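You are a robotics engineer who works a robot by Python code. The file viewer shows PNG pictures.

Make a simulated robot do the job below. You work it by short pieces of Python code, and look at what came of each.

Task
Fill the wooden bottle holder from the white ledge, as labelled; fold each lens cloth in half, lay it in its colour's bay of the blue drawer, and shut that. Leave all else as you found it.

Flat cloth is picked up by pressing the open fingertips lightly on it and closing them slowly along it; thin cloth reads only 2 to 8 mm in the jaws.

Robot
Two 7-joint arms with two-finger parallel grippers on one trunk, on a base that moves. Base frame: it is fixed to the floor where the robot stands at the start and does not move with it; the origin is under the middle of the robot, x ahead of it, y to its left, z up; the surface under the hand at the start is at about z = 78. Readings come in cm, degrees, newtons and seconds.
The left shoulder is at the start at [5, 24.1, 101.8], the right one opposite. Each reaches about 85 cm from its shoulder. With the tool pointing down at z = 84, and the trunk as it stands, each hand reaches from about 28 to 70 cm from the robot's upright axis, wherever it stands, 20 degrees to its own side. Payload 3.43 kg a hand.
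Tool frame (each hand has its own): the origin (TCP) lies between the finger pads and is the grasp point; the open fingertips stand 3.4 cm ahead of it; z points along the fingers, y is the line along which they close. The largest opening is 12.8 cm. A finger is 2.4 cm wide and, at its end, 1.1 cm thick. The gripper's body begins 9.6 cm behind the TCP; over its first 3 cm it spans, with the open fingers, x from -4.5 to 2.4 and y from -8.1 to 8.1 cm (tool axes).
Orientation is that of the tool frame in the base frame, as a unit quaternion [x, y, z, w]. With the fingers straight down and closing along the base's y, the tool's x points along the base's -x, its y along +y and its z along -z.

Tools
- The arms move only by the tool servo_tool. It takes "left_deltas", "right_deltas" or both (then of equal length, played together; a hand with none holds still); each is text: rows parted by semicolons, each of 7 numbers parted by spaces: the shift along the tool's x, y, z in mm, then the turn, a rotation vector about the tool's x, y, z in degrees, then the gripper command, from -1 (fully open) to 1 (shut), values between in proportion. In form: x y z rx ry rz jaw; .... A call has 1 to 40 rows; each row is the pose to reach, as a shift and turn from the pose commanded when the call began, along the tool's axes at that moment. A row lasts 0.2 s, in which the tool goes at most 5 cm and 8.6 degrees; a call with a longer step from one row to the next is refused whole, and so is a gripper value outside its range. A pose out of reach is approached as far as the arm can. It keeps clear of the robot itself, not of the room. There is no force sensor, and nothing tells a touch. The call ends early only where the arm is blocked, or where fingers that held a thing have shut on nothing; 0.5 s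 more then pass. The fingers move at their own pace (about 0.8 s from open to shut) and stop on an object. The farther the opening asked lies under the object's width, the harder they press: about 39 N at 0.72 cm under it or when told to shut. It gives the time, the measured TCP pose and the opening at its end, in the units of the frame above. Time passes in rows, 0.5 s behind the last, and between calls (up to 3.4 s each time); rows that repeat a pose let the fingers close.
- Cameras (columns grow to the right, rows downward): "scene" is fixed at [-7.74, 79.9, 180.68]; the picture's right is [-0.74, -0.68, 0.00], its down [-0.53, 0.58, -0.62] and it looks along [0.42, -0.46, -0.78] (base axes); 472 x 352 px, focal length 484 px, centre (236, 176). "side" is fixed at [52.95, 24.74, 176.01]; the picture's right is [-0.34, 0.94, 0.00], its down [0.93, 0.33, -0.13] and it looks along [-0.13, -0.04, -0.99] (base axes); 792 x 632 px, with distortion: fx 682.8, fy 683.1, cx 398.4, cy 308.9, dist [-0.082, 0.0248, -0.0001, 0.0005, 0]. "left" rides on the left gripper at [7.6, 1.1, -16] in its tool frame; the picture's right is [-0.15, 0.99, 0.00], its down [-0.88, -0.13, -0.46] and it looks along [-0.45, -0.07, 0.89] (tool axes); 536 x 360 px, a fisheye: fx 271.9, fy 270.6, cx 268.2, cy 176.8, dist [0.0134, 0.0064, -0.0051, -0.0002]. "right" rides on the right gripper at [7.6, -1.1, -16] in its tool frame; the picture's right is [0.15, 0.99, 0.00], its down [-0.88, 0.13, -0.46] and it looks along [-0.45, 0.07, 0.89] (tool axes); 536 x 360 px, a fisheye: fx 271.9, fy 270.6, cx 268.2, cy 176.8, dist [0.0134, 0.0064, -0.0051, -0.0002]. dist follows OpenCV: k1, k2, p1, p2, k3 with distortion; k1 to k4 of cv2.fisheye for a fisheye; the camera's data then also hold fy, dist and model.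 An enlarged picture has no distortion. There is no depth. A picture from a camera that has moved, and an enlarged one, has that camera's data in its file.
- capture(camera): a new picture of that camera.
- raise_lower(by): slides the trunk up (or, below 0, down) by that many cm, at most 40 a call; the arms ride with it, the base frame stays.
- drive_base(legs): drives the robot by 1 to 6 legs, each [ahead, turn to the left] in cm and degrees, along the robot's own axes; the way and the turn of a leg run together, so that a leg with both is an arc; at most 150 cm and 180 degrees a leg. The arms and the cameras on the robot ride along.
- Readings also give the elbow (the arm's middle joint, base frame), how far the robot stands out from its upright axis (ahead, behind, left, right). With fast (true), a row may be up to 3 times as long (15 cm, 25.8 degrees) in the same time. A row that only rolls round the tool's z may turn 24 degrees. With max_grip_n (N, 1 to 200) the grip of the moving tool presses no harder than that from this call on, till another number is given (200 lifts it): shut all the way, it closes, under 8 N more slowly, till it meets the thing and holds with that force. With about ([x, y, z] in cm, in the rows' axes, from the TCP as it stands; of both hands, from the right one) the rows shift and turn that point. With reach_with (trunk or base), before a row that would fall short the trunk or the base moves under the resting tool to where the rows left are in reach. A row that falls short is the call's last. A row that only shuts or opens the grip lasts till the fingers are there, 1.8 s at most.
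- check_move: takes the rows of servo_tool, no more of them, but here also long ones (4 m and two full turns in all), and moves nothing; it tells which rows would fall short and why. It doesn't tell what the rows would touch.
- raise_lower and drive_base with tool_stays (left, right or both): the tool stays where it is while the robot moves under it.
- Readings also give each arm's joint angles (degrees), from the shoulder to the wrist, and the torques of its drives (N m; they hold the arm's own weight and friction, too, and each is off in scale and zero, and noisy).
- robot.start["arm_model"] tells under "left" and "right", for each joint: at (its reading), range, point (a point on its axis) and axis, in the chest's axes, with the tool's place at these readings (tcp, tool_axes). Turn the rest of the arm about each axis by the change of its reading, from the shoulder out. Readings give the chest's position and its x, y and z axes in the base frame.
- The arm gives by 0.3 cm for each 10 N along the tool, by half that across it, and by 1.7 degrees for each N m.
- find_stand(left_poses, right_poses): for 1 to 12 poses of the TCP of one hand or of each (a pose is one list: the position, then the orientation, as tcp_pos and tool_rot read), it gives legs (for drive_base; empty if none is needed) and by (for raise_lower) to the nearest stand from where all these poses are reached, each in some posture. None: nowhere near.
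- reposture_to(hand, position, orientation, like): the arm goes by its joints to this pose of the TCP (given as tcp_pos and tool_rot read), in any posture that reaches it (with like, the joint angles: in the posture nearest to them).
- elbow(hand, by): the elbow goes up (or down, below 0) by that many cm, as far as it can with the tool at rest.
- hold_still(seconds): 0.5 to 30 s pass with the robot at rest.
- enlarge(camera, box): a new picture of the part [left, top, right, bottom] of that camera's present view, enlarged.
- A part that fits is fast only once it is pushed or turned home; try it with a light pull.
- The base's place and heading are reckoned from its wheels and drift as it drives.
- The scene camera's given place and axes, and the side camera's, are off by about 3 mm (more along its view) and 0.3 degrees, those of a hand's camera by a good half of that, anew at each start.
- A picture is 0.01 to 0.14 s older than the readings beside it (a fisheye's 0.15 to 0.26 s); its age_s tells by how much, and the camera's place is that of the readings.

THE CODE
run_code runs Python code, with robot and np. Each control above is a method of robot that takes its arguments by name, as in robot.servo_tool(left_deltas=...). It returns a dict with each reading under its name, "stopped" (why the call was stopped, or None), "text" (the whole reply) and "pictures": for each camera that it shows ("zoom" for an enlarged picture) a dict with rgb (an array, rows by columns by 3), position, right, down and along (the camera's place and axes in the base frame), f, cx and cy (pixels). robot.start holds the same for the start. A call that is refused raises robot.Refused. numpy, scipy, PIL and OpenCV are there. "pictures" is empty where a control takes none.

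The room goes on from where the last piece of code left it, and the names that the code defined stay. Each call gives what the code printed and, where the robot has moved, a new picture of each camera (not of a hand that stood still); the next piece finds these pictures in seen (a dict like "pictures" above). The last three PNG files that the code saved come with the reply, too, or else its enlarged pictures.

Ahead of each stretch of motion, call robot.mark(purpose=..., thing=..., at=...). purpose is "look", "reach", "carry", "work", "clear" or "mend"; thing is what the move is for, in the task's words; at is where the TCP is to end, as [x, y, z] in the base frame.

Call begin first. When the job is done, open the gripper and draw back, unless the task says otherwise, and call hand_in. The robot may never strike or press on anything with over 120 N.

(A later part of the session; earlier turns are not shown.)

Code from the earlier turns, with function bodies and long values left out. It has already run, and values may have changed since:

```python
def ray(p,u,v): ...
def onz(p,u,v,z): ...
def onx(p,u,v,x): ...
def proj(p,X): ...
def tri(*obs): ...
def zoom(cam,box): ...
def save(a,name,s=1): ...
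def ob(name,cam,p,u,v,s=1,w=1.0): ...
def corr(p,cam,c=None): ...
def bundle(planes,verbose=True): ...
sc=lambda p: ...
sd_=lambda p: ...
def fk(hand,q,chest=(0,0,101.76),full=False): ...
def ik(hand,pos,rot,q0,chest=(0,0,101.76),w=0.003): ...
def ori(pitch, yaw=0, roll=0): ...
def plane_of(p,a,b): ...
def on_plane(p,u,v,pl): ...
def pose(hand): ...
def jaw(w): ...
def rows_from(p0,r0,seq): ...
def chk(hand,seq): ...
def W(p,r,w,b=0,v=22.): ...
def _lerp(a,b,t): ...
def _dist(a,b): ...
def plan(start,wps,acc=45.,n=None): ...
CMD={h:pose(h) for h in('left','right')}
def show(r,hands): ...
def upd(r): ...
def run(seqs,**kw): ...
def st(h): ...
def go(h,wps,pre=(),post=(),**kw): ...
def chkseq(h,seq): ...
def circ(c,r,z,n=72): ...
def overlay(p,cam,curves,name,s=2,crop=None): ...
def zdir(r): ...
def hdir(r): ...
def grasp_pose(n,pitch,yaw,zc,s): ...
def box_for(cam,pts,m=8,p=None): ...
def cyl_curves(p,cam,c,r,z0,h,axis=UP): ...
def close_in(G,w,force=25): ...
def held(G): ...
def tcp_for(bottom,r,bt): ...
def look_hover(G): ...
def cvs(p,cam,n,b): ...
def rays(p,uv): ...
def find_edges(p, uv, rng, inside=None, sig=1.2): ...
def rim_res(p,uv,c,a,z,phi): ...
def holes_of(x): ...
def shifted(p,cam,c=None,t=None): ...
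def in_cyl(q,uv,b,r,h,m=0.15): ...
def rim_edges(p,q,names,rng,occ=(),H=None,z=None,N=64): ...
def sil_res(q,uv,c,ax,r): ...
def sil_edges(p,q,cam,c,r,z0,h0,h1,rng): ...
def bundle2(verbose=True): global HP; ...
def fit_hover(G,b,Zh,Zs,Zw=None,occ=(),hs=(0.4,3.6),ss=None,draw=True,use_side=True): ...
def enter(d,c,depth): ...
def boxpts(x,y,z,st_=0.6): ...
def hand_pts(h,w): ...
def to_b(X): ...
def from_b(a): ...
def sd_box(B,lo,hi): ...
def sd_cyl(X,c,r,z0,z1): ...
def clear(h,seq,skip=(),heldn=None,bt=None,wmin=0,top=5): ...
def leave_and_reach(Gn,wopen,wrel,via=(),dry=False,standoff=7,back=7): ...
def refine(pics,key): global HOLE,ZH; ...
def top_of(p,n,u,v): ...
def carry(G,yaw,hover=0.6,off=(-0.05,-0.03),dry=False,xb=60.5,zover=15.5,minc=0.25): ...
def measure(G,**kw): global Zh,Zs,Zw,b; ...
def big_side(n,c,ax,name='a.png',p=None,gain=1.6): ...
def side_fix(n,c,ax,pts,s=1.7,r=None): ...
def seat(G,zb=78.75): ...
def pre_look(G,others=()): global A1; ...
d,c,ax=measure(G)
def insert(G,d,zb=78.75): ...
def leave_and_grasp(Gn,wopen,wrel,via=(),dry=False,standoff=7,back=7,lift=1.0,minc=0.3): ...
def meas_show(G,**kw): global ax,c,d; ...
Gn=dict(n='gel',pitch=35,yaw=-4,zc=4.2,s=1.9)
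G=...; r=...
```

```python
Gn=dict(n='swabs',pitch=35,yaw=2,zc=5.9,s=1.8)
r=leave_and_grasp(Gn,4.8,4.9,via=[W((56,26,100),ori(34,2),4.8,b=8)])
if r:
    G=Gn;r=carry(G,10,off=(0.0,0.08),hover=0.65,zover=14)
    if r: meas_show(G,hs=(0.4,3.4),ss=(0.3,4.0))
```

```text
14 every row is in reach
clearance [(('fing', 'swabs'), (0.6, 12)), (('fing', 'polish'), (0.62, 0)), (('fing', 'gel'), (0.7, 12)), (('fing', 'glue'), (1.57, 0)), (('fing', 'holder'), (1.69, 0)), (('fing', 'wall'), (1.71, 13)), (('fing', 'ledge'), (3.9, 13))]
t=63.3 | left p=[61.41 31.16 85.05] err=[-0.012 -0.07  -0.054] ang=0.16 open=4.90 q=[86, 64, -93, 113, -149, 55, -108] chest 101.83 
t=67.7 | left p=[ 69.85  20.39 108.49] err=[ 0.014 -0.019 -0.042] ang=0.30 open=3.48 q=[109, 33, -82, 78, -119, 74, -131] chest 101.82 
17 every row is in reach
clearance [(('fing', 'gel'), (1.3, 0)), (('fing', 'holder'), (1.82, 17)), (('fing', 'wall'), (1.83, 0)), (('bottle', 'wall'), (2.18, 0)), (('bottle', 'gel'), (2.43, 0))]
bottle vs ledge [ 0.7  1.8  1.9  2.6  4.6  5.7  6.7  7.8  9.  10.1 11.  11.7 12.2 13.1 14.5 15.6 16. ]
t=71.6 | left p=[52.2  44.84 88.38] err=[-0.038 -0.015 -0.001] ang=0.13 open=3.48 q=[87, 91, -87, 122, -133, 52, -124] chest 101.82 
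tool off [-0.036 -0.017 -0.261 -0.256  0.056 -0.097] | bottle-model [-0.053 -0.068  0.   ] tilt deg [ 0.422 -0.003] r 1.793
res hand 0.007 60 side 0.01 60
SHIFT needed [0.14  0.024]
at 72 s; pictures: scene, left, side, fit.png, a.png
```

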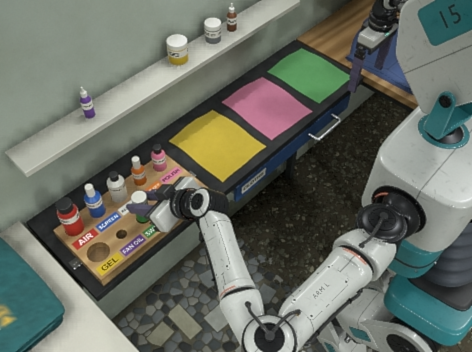

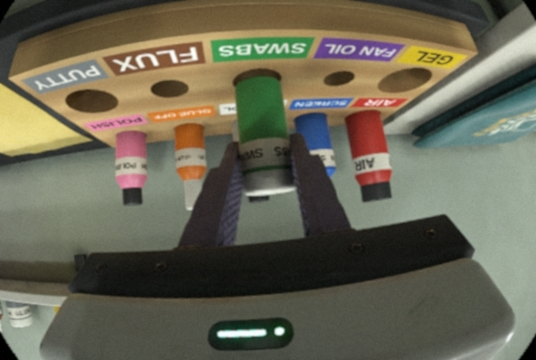

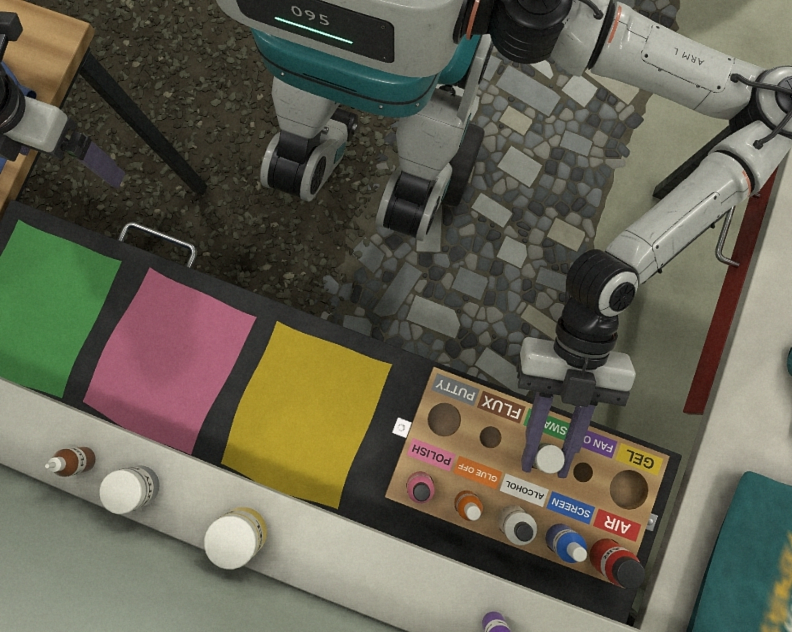

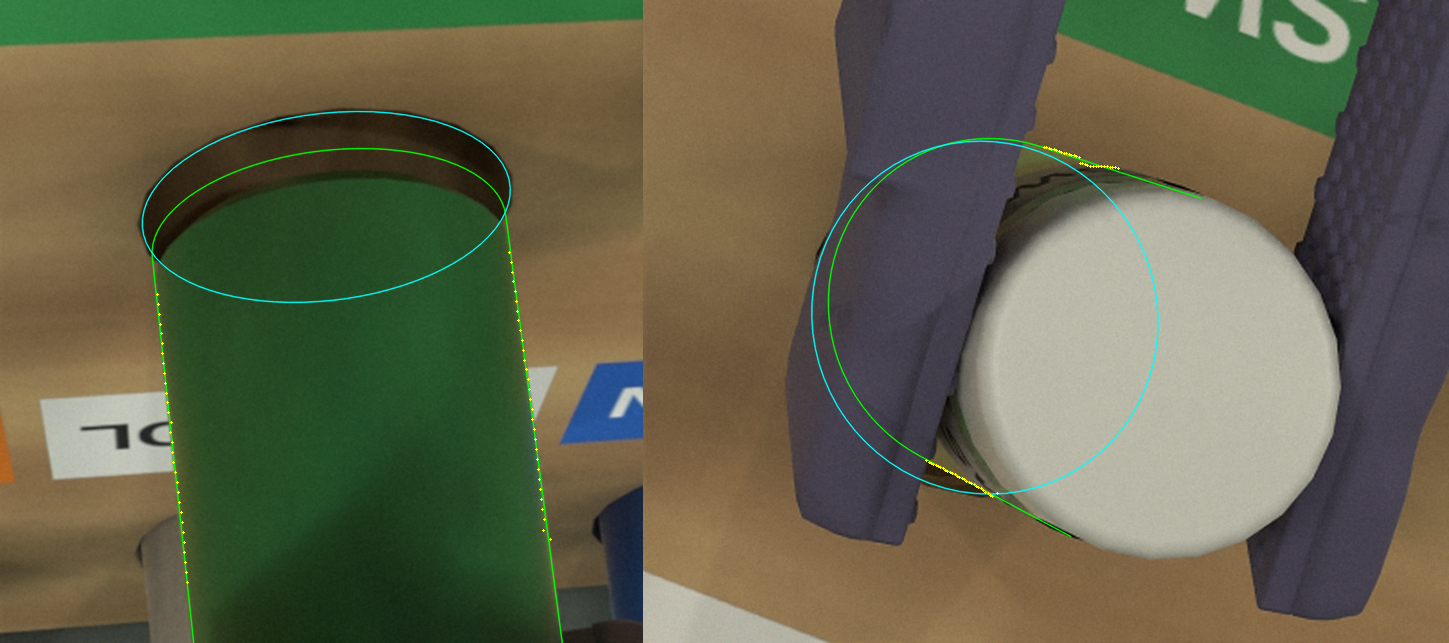

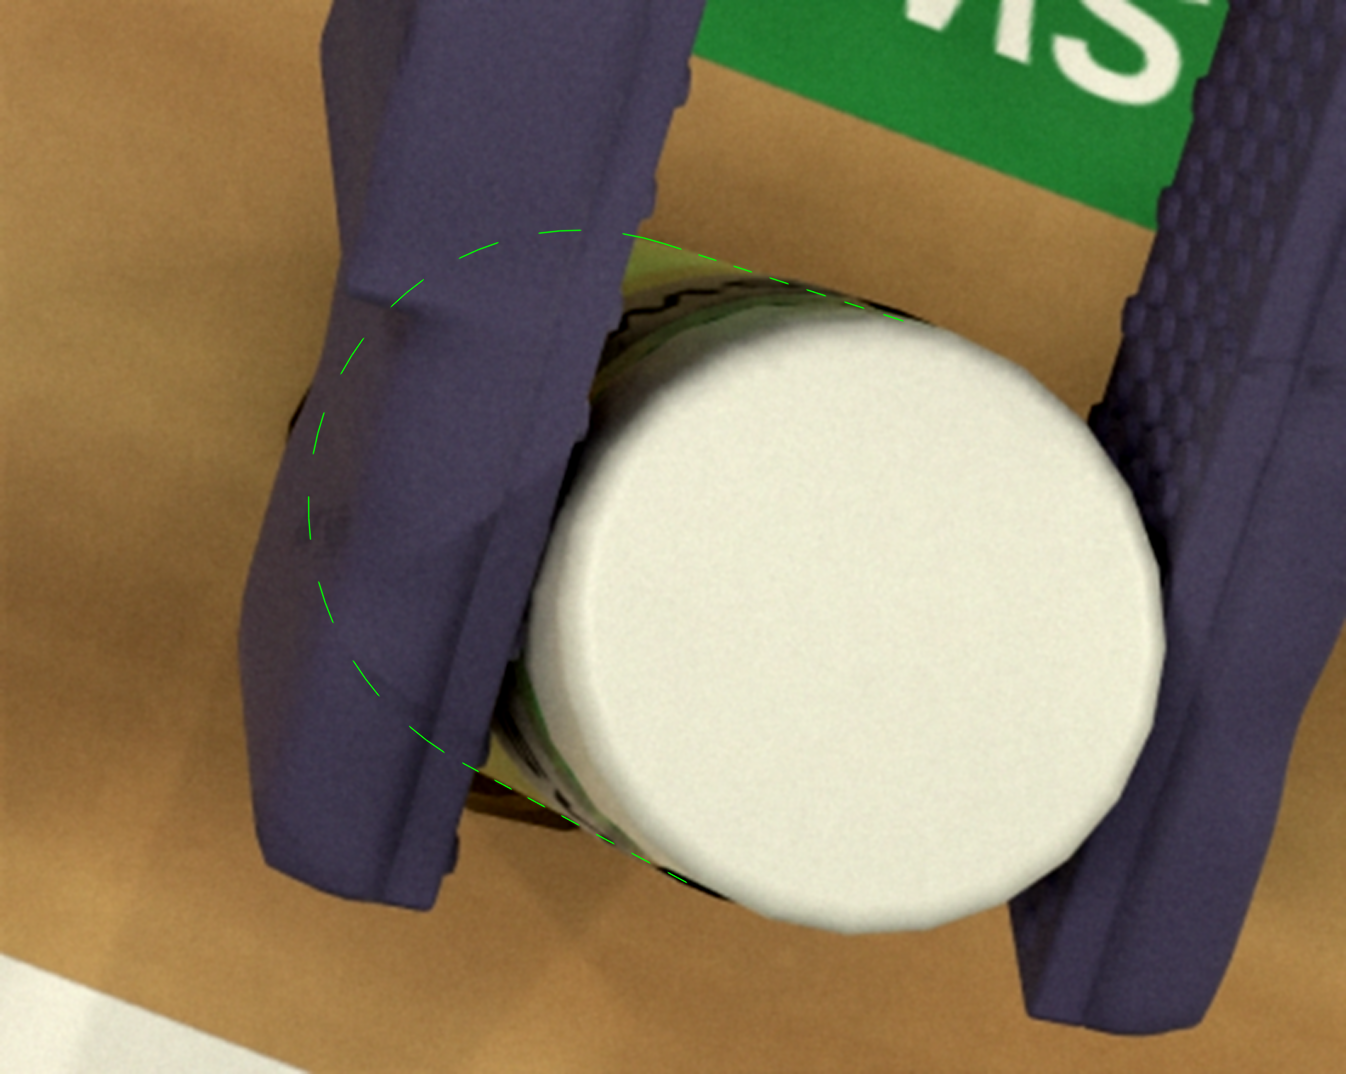

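```python
r=insert(G,d)
assert abs(pose('left')[0][2]-CMD['left'][0][2])<0.3
Gn=dict(n='gel',pitch=35,yaw=-3,zc=4.25,s=1.9)
r=leave_and_grasp(Gn,6.8,5.2,via=[W((53,32,102),ori(35,4),6.6,b=9)],back=4.5,lift=3)
if r:
    G=Gn;r=carry(G,16,off=(0.05,0.08),hover=0.65,zover=14)
    if r: meas_show(G,hs=(0.4,2.0),ss=(0.3,2.0))
```

```text
t=73.5 | left p=[52.37 44.87 85.7 ] err=[-0.008 -0.009  0.018] ang=0.17 open=3.48 q=[84, 91, -89, 121, -138, 49, -119] chest 101.82 
bottom z 78.76 dT [-0.91  0.98 -0.32  0.48  0.06 -0.02  0.05]
17 every row is in reach
clearance [(('fing', 'swabs'), (0.72, 0)), (('fing', 'gel'), (0.8, 15)), (('fing', 'wall'), (1.1, 16)), (('fing', 'holder'), (2.2, 0)), (('fing', 'ledge'), (2.31, 16)), (('fing', 'bench'), (5.08, 0)), (('fing', 'alc'), (5.32, 0))]
t=74.2 | left p=[52.36 44.86 85.68] err=[-0.018 -0.019 -0.002] ang=0.17 open=5.18 q=[84, 91, -89, 122, -138, 49, -119] chest 101.82 
t=79.0 | left p=[ 70.32  13.73 106.95] err=[-0.033 -0.027  0.01 ] ang=0.23 open=5.14 q=[104, 26, -76, 76, -123, 74, -132] chest 101.88 
21 every row is in reach
clearance [(('fing', 'holder'), (0.23, 21)), (('bottle', 'wall'), (0.65, 0)), (('fing', 'wall'), (1.21, 0)), (('fing', 'ledge'), (2.58, 0)), (('fing', 'bench'), (3.11, 21))]
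bottle vs ledge [ 0.7  1.8  1.9  2.1  3.7  4.5  5.   5.6  6.3  7.   7.7  8.4  9.1  9.8 10.4 10.9 11.9 13.4 15.1 16.4 16.9]
not run
at 79 s; pictures: scene, left, side
```

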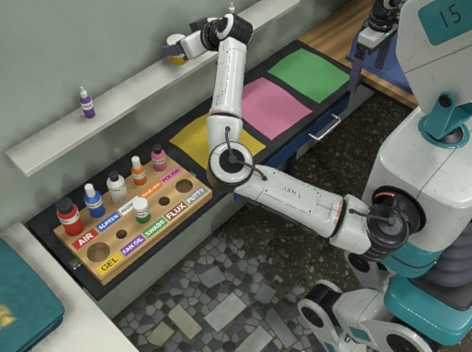

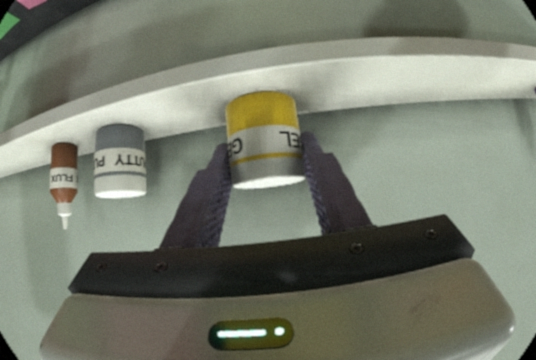

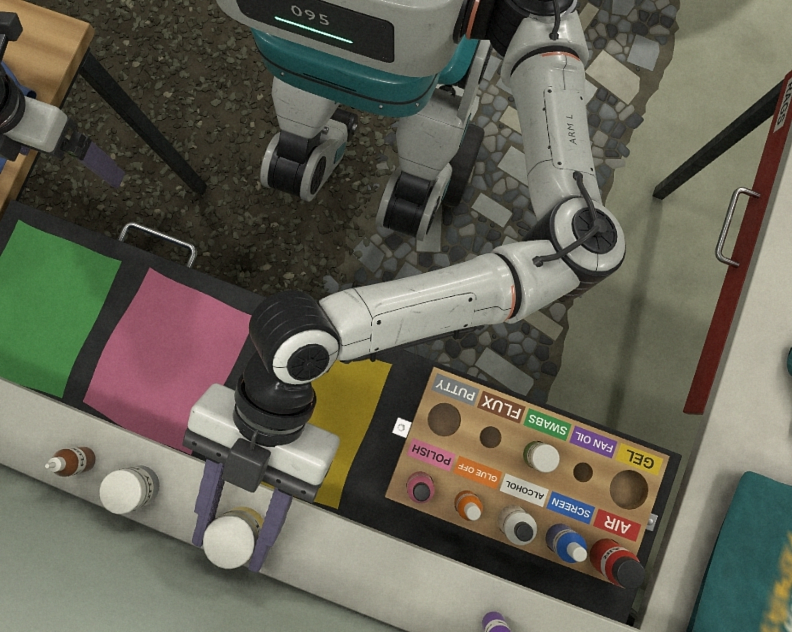

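```python
r=carry(G,16,off=(0.05,0.08),hover=0.65,zover=14,minc=0.1)
if r: meas_show(G,hs=(0.4,2.0),ss=(0.3,2.0))
```

```text
21 every row is in reach
clearance [(('fing', 'holder'), (0.23, 21)), (('bottle', 'wall'), (0.65, 0)), (('fing', 'wall'), (1.21, 0)), (('fing', 'ledge'), (2.58, 0)), (('fing', 'bench'), (3.11, 21))]
bottle vs ledge [ 0.7  1.8  1.9  2.1  3.7  4.5  5.   5.6  6.3  7.   7.7  8.4  9.1  9.8 10.4 10.9 11.9 13.4 15.1 16.4 16.9]
t=83.8 | left p=[52.46 58.29 86.77] err=[-0.04  -0.014 -0.018] ang=0.23 open=5.11 q=[81, 96, -84, 104, -122, 39, -139] chest 101.61 
tool off [-0.073  0.001 -0.193 -0.011  0.024 -0.058] | bottle-model [ 0.062 -0.072  0.   ] tilt deg [-0.109  0.113] r 2.611
res hand 0.004 59 side 0.008 56
SHIFT needed [-0.001  0.022]
at 84 s; pictures: scene, left, side, fit.png, a.png
```

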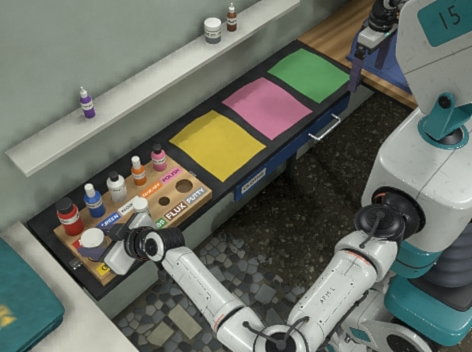

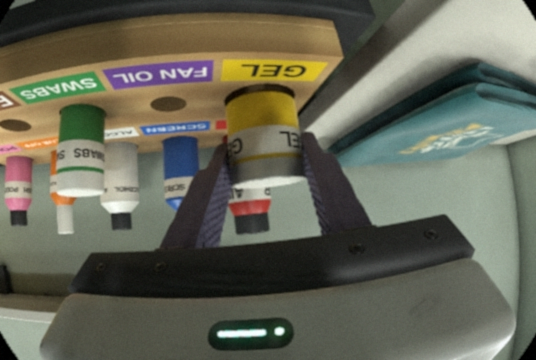

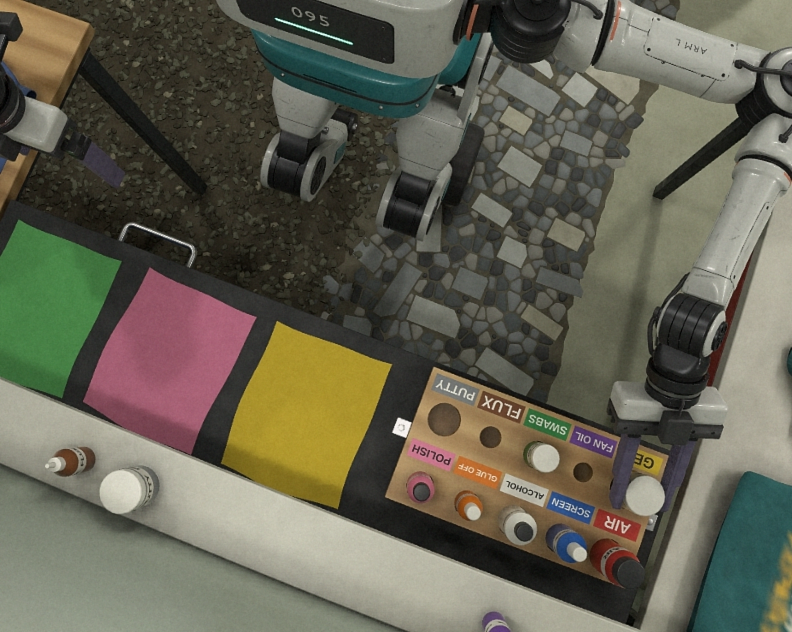

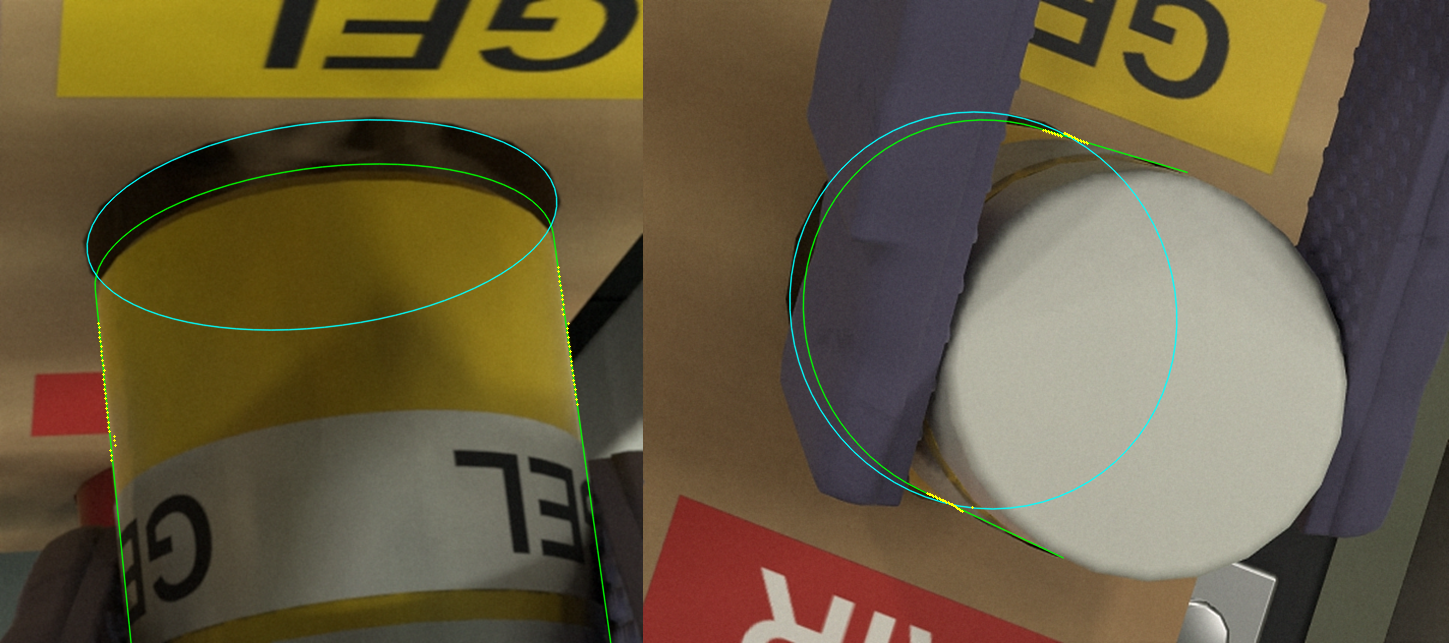

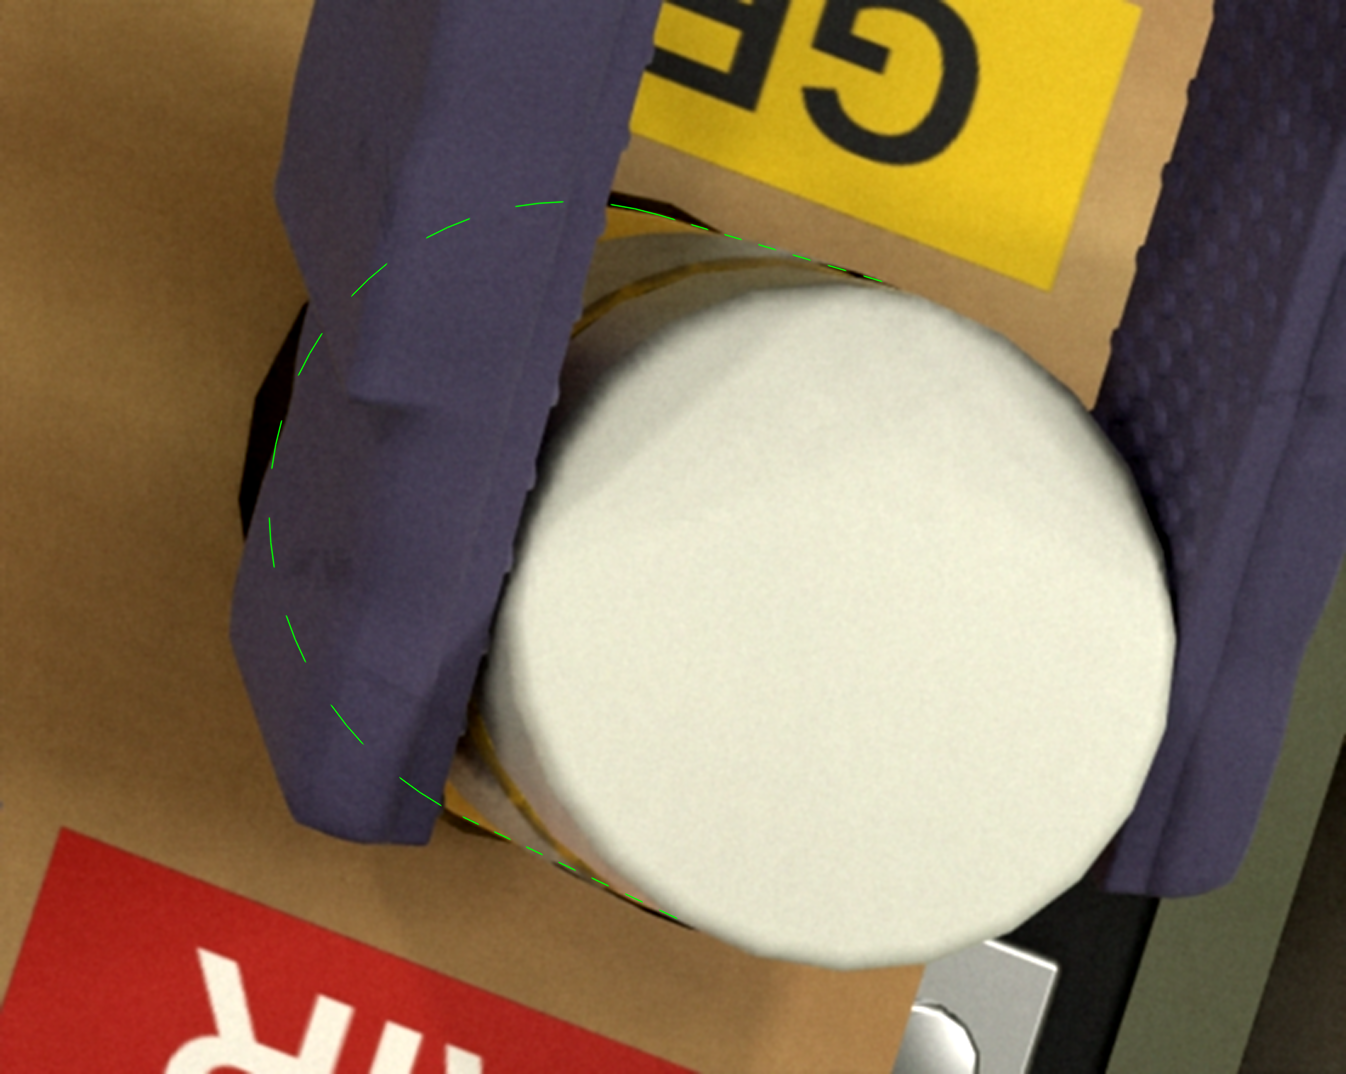

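```python
r=insert(G,d)
assert abs(pose('left')[0][2]-CMD['left'][0][2])<0.3
Gn=dict(n='fan',pitch=30,yaw=10,zc=4.1,s=2.1)
r=leave_and_grasp(Gn,4.4,6.6,via=[W((54,48,101),ori(32,13),5.0,b=9)],back=4.5,lift=3)
if r:
    G=Gn;r=carry(G,10,off=(0.05,0.09),hover=0.65,zover=14,minc=0.1)
    if r: meas_show(G,hs=(0.4,2.2),ss=(0.3,2.3))
```

```text
t=85.6 | left p=[52.52 58.31 84.14] err=[ 0.022 -0.017  0.05 ] ang=0.25 open=5.11 q=[78, 95, -86, 103, -127, 35, -135] chest 101.61 
bottom z 78.8 dT [-1.29  0.95 -1.05  0.1  -0.01  0.   -0.02]
15 every row is in reach
clearance [(('fing', 'holder'), (0.61, 0)), (('fing', 'gel'), (0.62, 0)), (('fing', 'fan'), (0.95, 13)), (('fing', 'wall'), (1.5, 14)), (('fing', 'ledge'), (2.31, 14)), (('fing', 'bench'), (3.49, 0)), (('fing', 'wtable'), (3.9, 0))]
t=86.2 | left p=[52.53 58.3  84.14] err=[ 0.032 -0.027  0.05 ] ang=0.25 open=6.62 q=[78, 95, -86, 103, -127, 35, -135] chest 101.61 
t=91.0 | left p=[ 69.97  41.55 106.73] err=[-0.02  -0.075 -0.02 ] ang=0.23 open=2.38 q=[99, 54, -72, 78, -124, 65, -144] chest 102.0 
15 every row is in reach
clearance [(('fing', 'holder'), (0.23, 15)), (('fing', 'gel'), (1.66, 15)), (('fing', 'wall'), (1.77, 0)), (('fing', 'swabs'), (2.03, 15)), (('fing', 'ledge'), (2.57, 0))]
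bottle vs ledge [ 0.7  1.8  1.9  2.8  5.1  6.8  8.3  9.9 11.2 12.1 12.6 13.4 14.7 15.7 16. ]
t=94.5 | left p=[52.05 51.55 86.57] err=[-0.027 -0.066 -0.028] ang=0.23 open=2.38 q=[81, 98, -89, 115, -137, 34, -126] chest 101.97 
tool off [-0.073 -0.012 -0.318 -0.303  0.071 -0.06 ] | bottle-model [ 0.032 -0.068  0.   ] tilt deg [ 0.291 -0.333] r 1.241
res hand 0.006 60 side 0.023 21
SHIFT needed [0.028 0.066]
at 94 s; pictures: scene, left, side, fit.png, a.png
```

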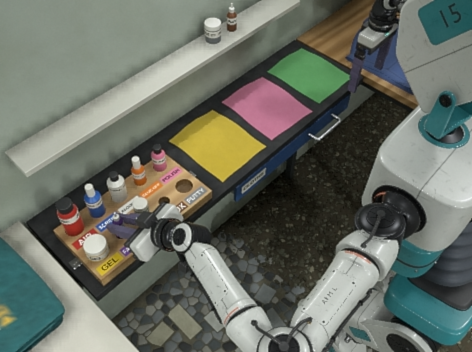

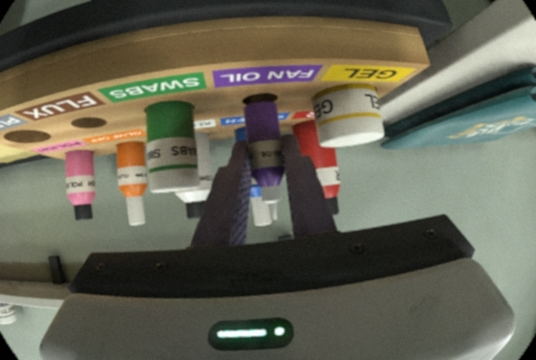

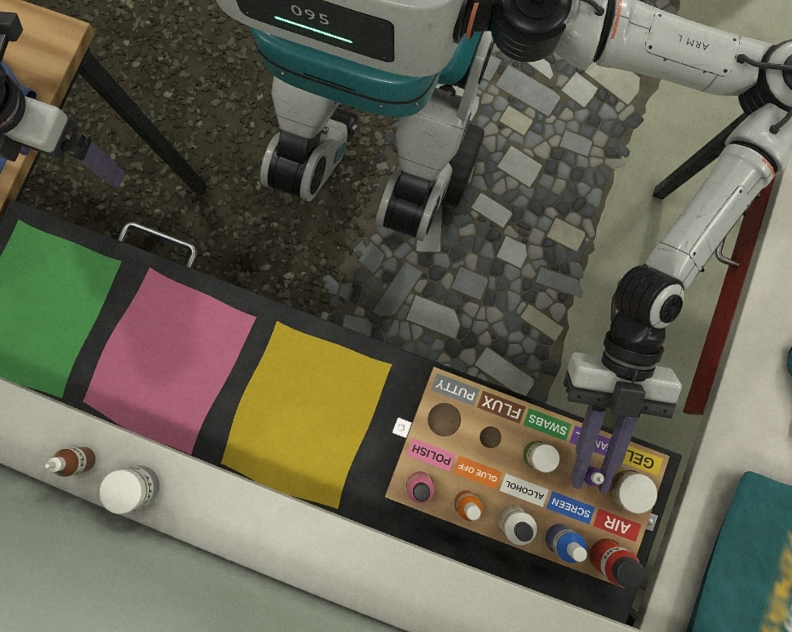

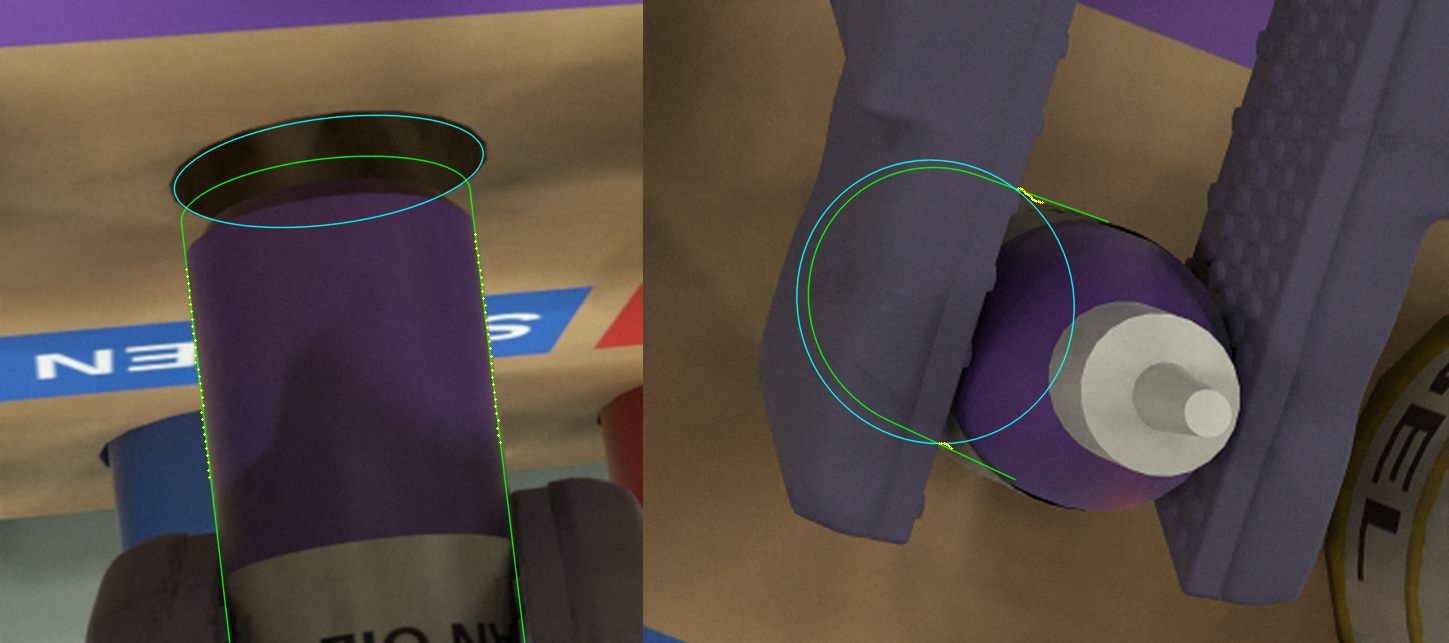

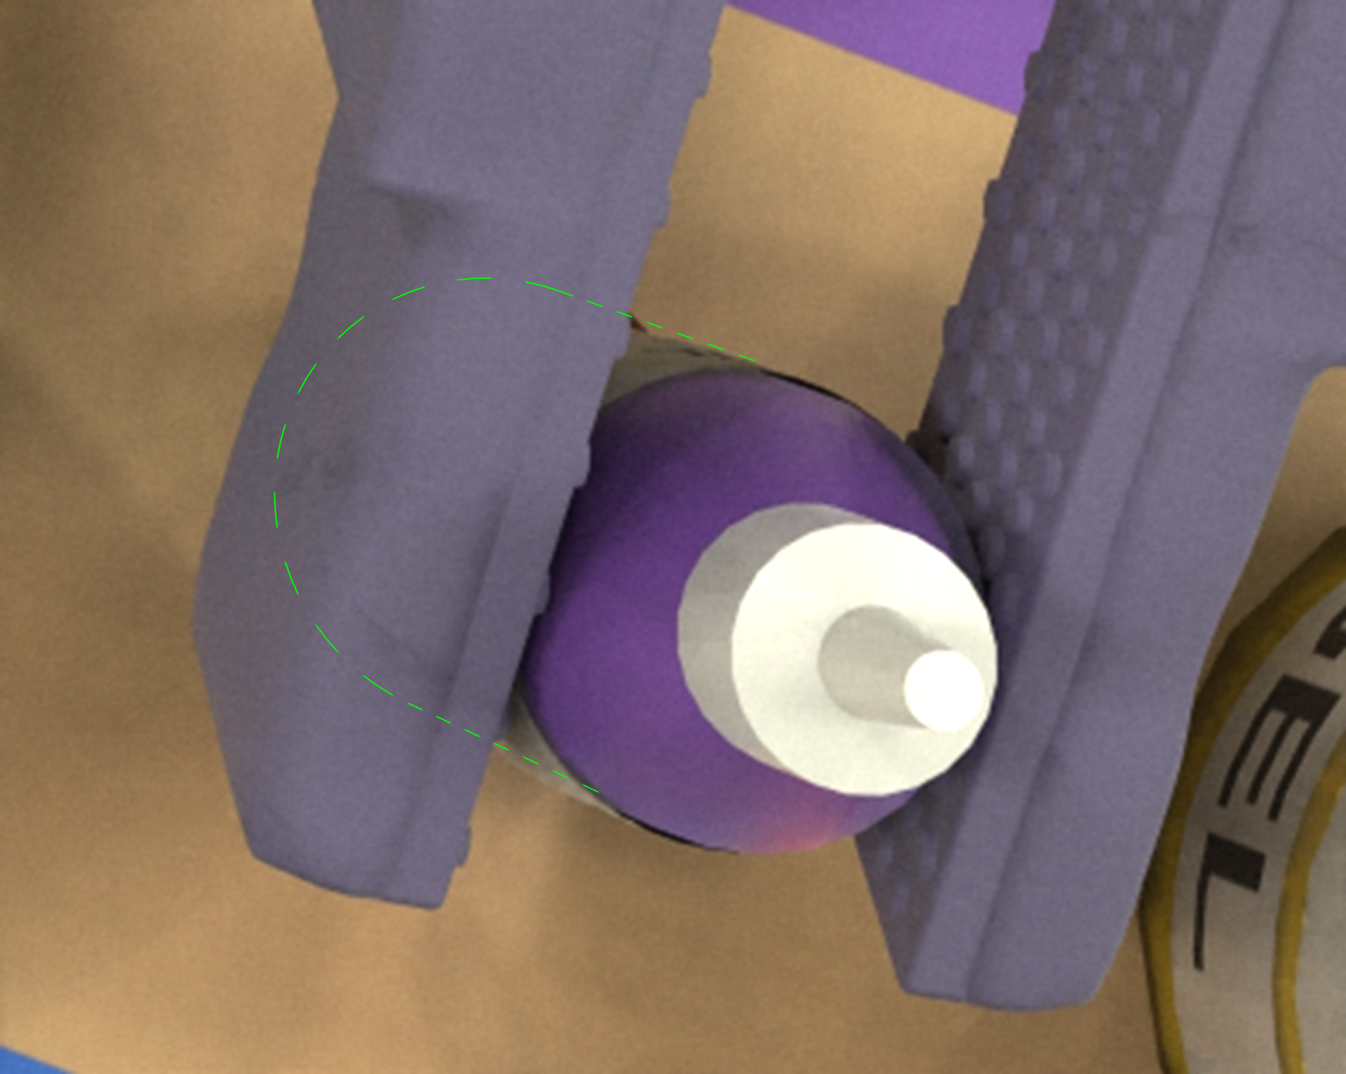

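```python
r=insert(G,np.array([-0.005,0.06]))
assert abs(pose('left')[0][2]-CMD['left'][0][2])<0.3
Gn=dict(n='flux',pitch=32,yaw=-12,zc=4.1,s=2.1)
r=leave_and_grasp(Gn,4.3,3.9,via=[W((52,32,101),ori(32,3),4.3,b=12)],back=5,lift=3)
if r:
    G=Gn;r=carry(G,4,off=(0.05,0.1),hover=0.65,zover=14,minc=0.1)
    if r: meas_show(G,hs=(0.4,2.0),ss=(0.3,3.5))
```

```text
t=96.5 | left p=[52.04 51.69 83.92] err=[-0.032  0.014  0.02 ] ang=0.15 open=2.38 q=[79, 97, -92, 114, -145, 31, -119] chest 101.97 
bottom z 78.77 dT [-0.34  0.16 -0.55  0.43 -0.09  0.14  0.07]
22 every row is in reach
clearance [(('fing', 'fan'), (0.56, 0)), (('fing', 'holder'), (0.61, 0)), (('fing', 'flux'), (0.75, 20)), (('fing', 'gel'), (0.9, 0)), (('fing', 'putty'), (1.11, 21)), (('fing', 'swabs'), (1.41, 0)), (('fing', 'wall'), (1.41, 21))]
t=97.2 | left p=[52.03 51.69 83.92] err=[-0.042  0.014  0.02 ] ang=0.23 open=3.86 q=[79, 97, -92, 114, -145, 31, -119] chest 101.97 
t=103.1 | left p=[ 69.2   -5.28 106.81] err=[-0.032 -0.053 -0.003] ang=0.10 open=2.66 q=[105, 2, -78, 63, -127, 70, -128] chest 101.79 
21 every row is in reach
clearance [(('fing', 'holder'), (0.21, 21)), (('fing', 'wall'), (1.63, 0)), (('fing', 'putty'), (1.88, 0)), (('fing', 'swabs'), (2.39, 18)), (('bottle', 'wall'), (2.41, 0))]
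bottle vs ledge [ 0.7  1.8  1.9  2.5  4.4  5.4  5.9  6.6  7.3  8.1  8.8  9.6 10.3 11.  11.6 12.1 12.6 13.5 14.8 15.8 16.2]
t=107.8 | left p=[51.79 38.18 86.63] err=[-0.045 -0.016 -0.031] ang=0.15 open=2.66 q=[76, 88, -81, 129, -145, 51, -114] chest 101.79 
tool off [-0.101  0.015 -0.199 -0.189  0.04  -0.13 ] | bottle-model [ 0.029 -0.083  0.   ] tilt deg [ 0.182 -0.237] r 1.403
res hand 0.004 60 side 0.006 52
SHIFT needed [ 0.071 -0.029]
at 108 s; pictures: scene, left, side, fit.png, a.png
```

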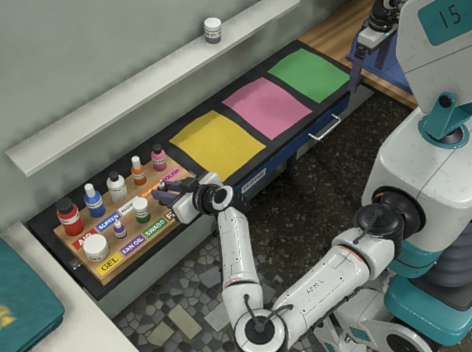

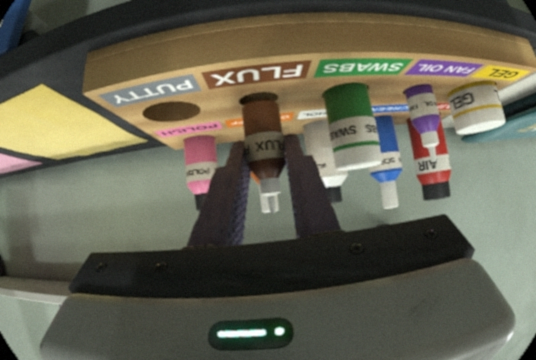

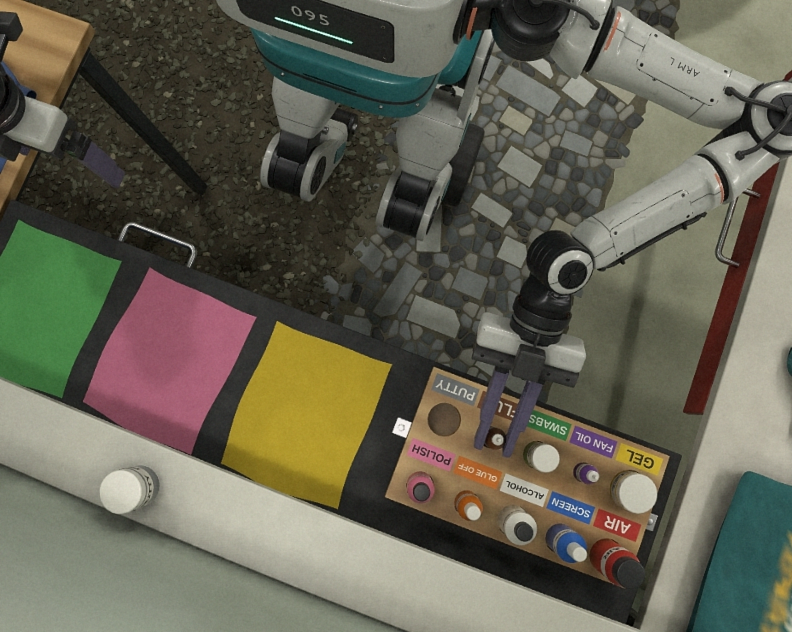

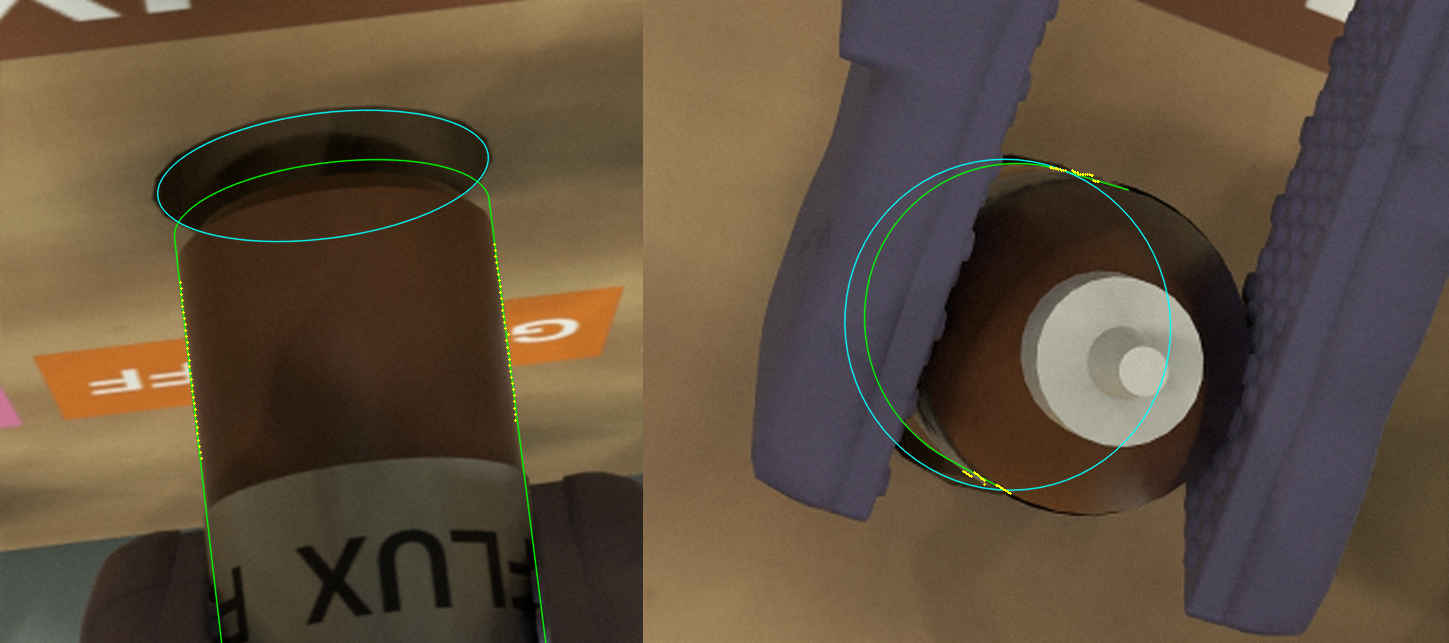

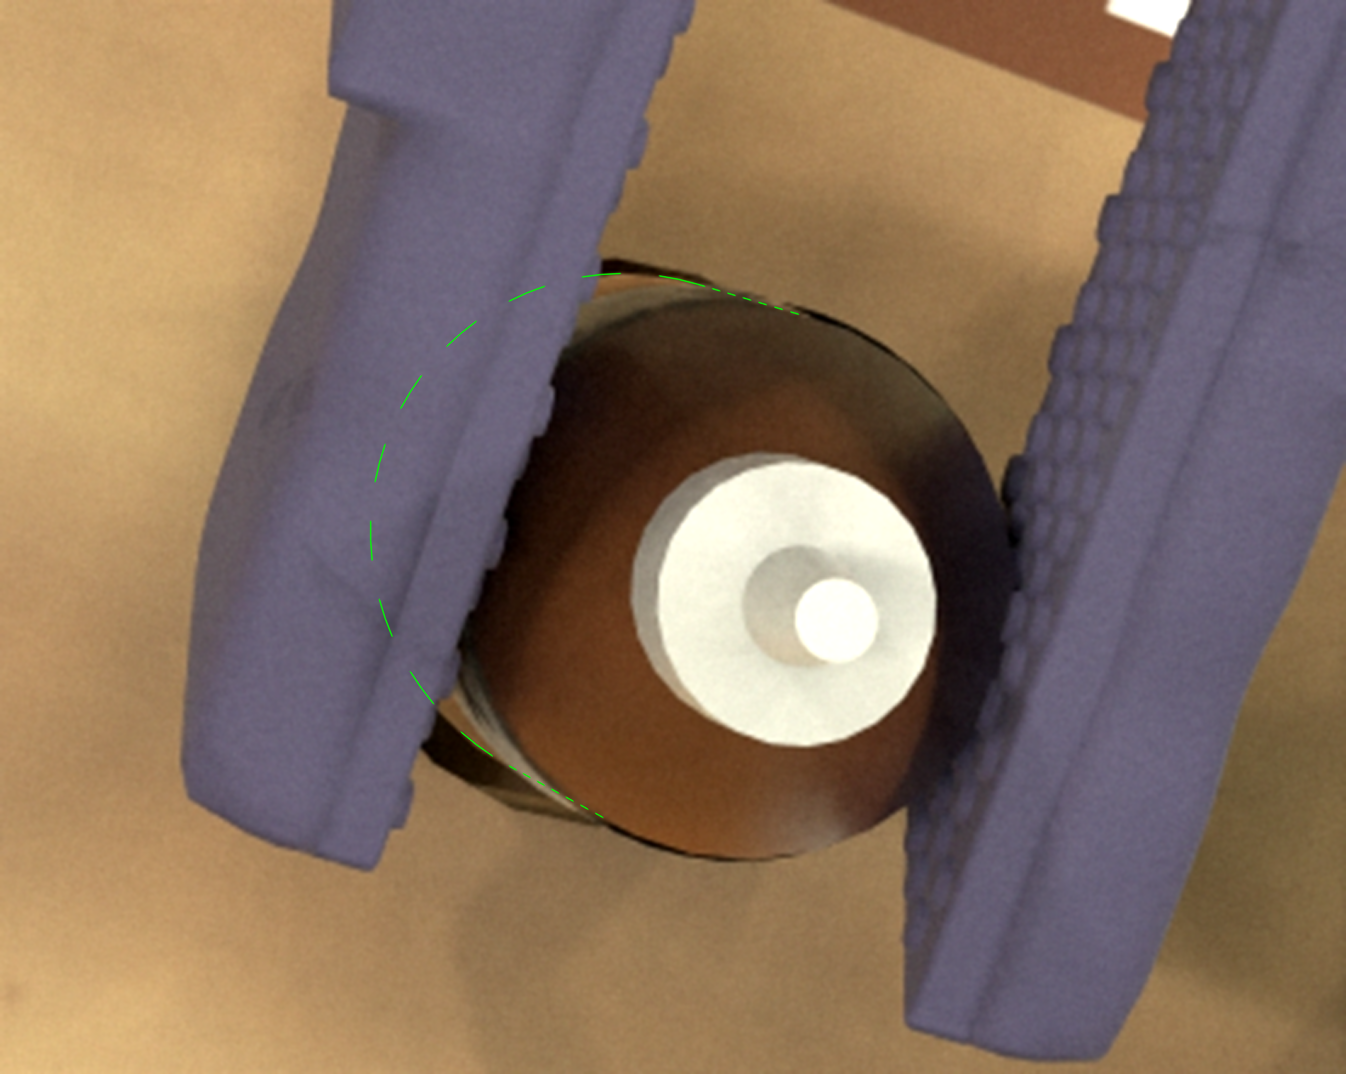

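```python
r=insert(G,d)
assert abs(pose('left')[0][2]-CMD['left'][0][2])<0.3
Gn=dict(n='putty',pitch=37,yaw=-10,zc=4.2,s=2.0)
r=leave_and_grasp(Gn,6.2,4.3,via=[W((53,24,101),ori(35,-2),6.0,b=11)],back=4.5,lift=3)
if r:
    G=Gn;r=carry(G,0,off=(0.08,0.08),hover=0.65,zover=14,minc=0.1)
    if r: meas_show(G,hs=(0.4,1.7),ss=(0.3,2.5))
```

```text
t=109.6 | left p=[51.91 38.18 84.01] err=[0.003 0.013 0.047] ang=0.15 open=2.66 q=[72, 87, -83, 128, -152, 49, -110] chest 101.79 
bottom z 78.8 dT [-0.83  0.86 -0.85  0.52  0.02  0.11  0.09]
18 every row is in reach
clearance [(('fing', 'holder'), (0.59, 0)), (('fing', 'flux'), (0.69, 0)), (('fing', 'putty'), (0.9, 16)), (('fing', 'wall'), (1.04, 17)), (('fing', 'swabs'), (1.67, 0)), (('fing', 'ledge'), (2.3, 17)), (('fing', 'bench'), (3.47, 0))]
t=110.1 | left p=[51.86 38.14 83.99] err=[-0.047 -0.027  0.027] ang=0.15 open=4.27 q=[72, 87, -83, 128, -152, 49, -109] chest 101.79 
t=115.1 | left p=[ 69.78   1.63 107.04] err=[ 0.018 -0.01   0.036] ang=0.35 open=4.30 q=[105, 10, -76, 64, -121, 74, -134] chest 101.91 
18 every row is in reach
clearance [(('fing', 'holder'), (0.22, 18)), (('fing', 'wall'), (1.26, 0)), (('bottle', 'wall'), (1.38, 0)), (('fing', 'flux'), (2.03, 18)), (('fing', 'ledge'), (2.56, 0))]
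bottle vs ledge [ 0.7  1.8  1.9  2.2  3.8  4.9  5.6  6.6  7.7  8.8  9.7 10.6 11.4 12.6 14.1 15.8 17.  17.5]
t=119.2 | left p=[51.89 31.44 86.84] err=[-0.026 -0.049 -0.012] ang=0.08 open=4.30 q=[77, 78, -78, 131, -138, 62, -116] chest 101.91 
tool off [-0.008  0.012 -0.1    0.019  0.008  0.005] | bottle-model [-0.033 -0.073  0.   ] tilt deg [-0.046  0.002] r 2.198
res hand 0.004 60 side 0.001 60
SHIFT needed [-0.02  0.03]
at 119 s; pictures: scene, left, side, fit.png, a.png
```

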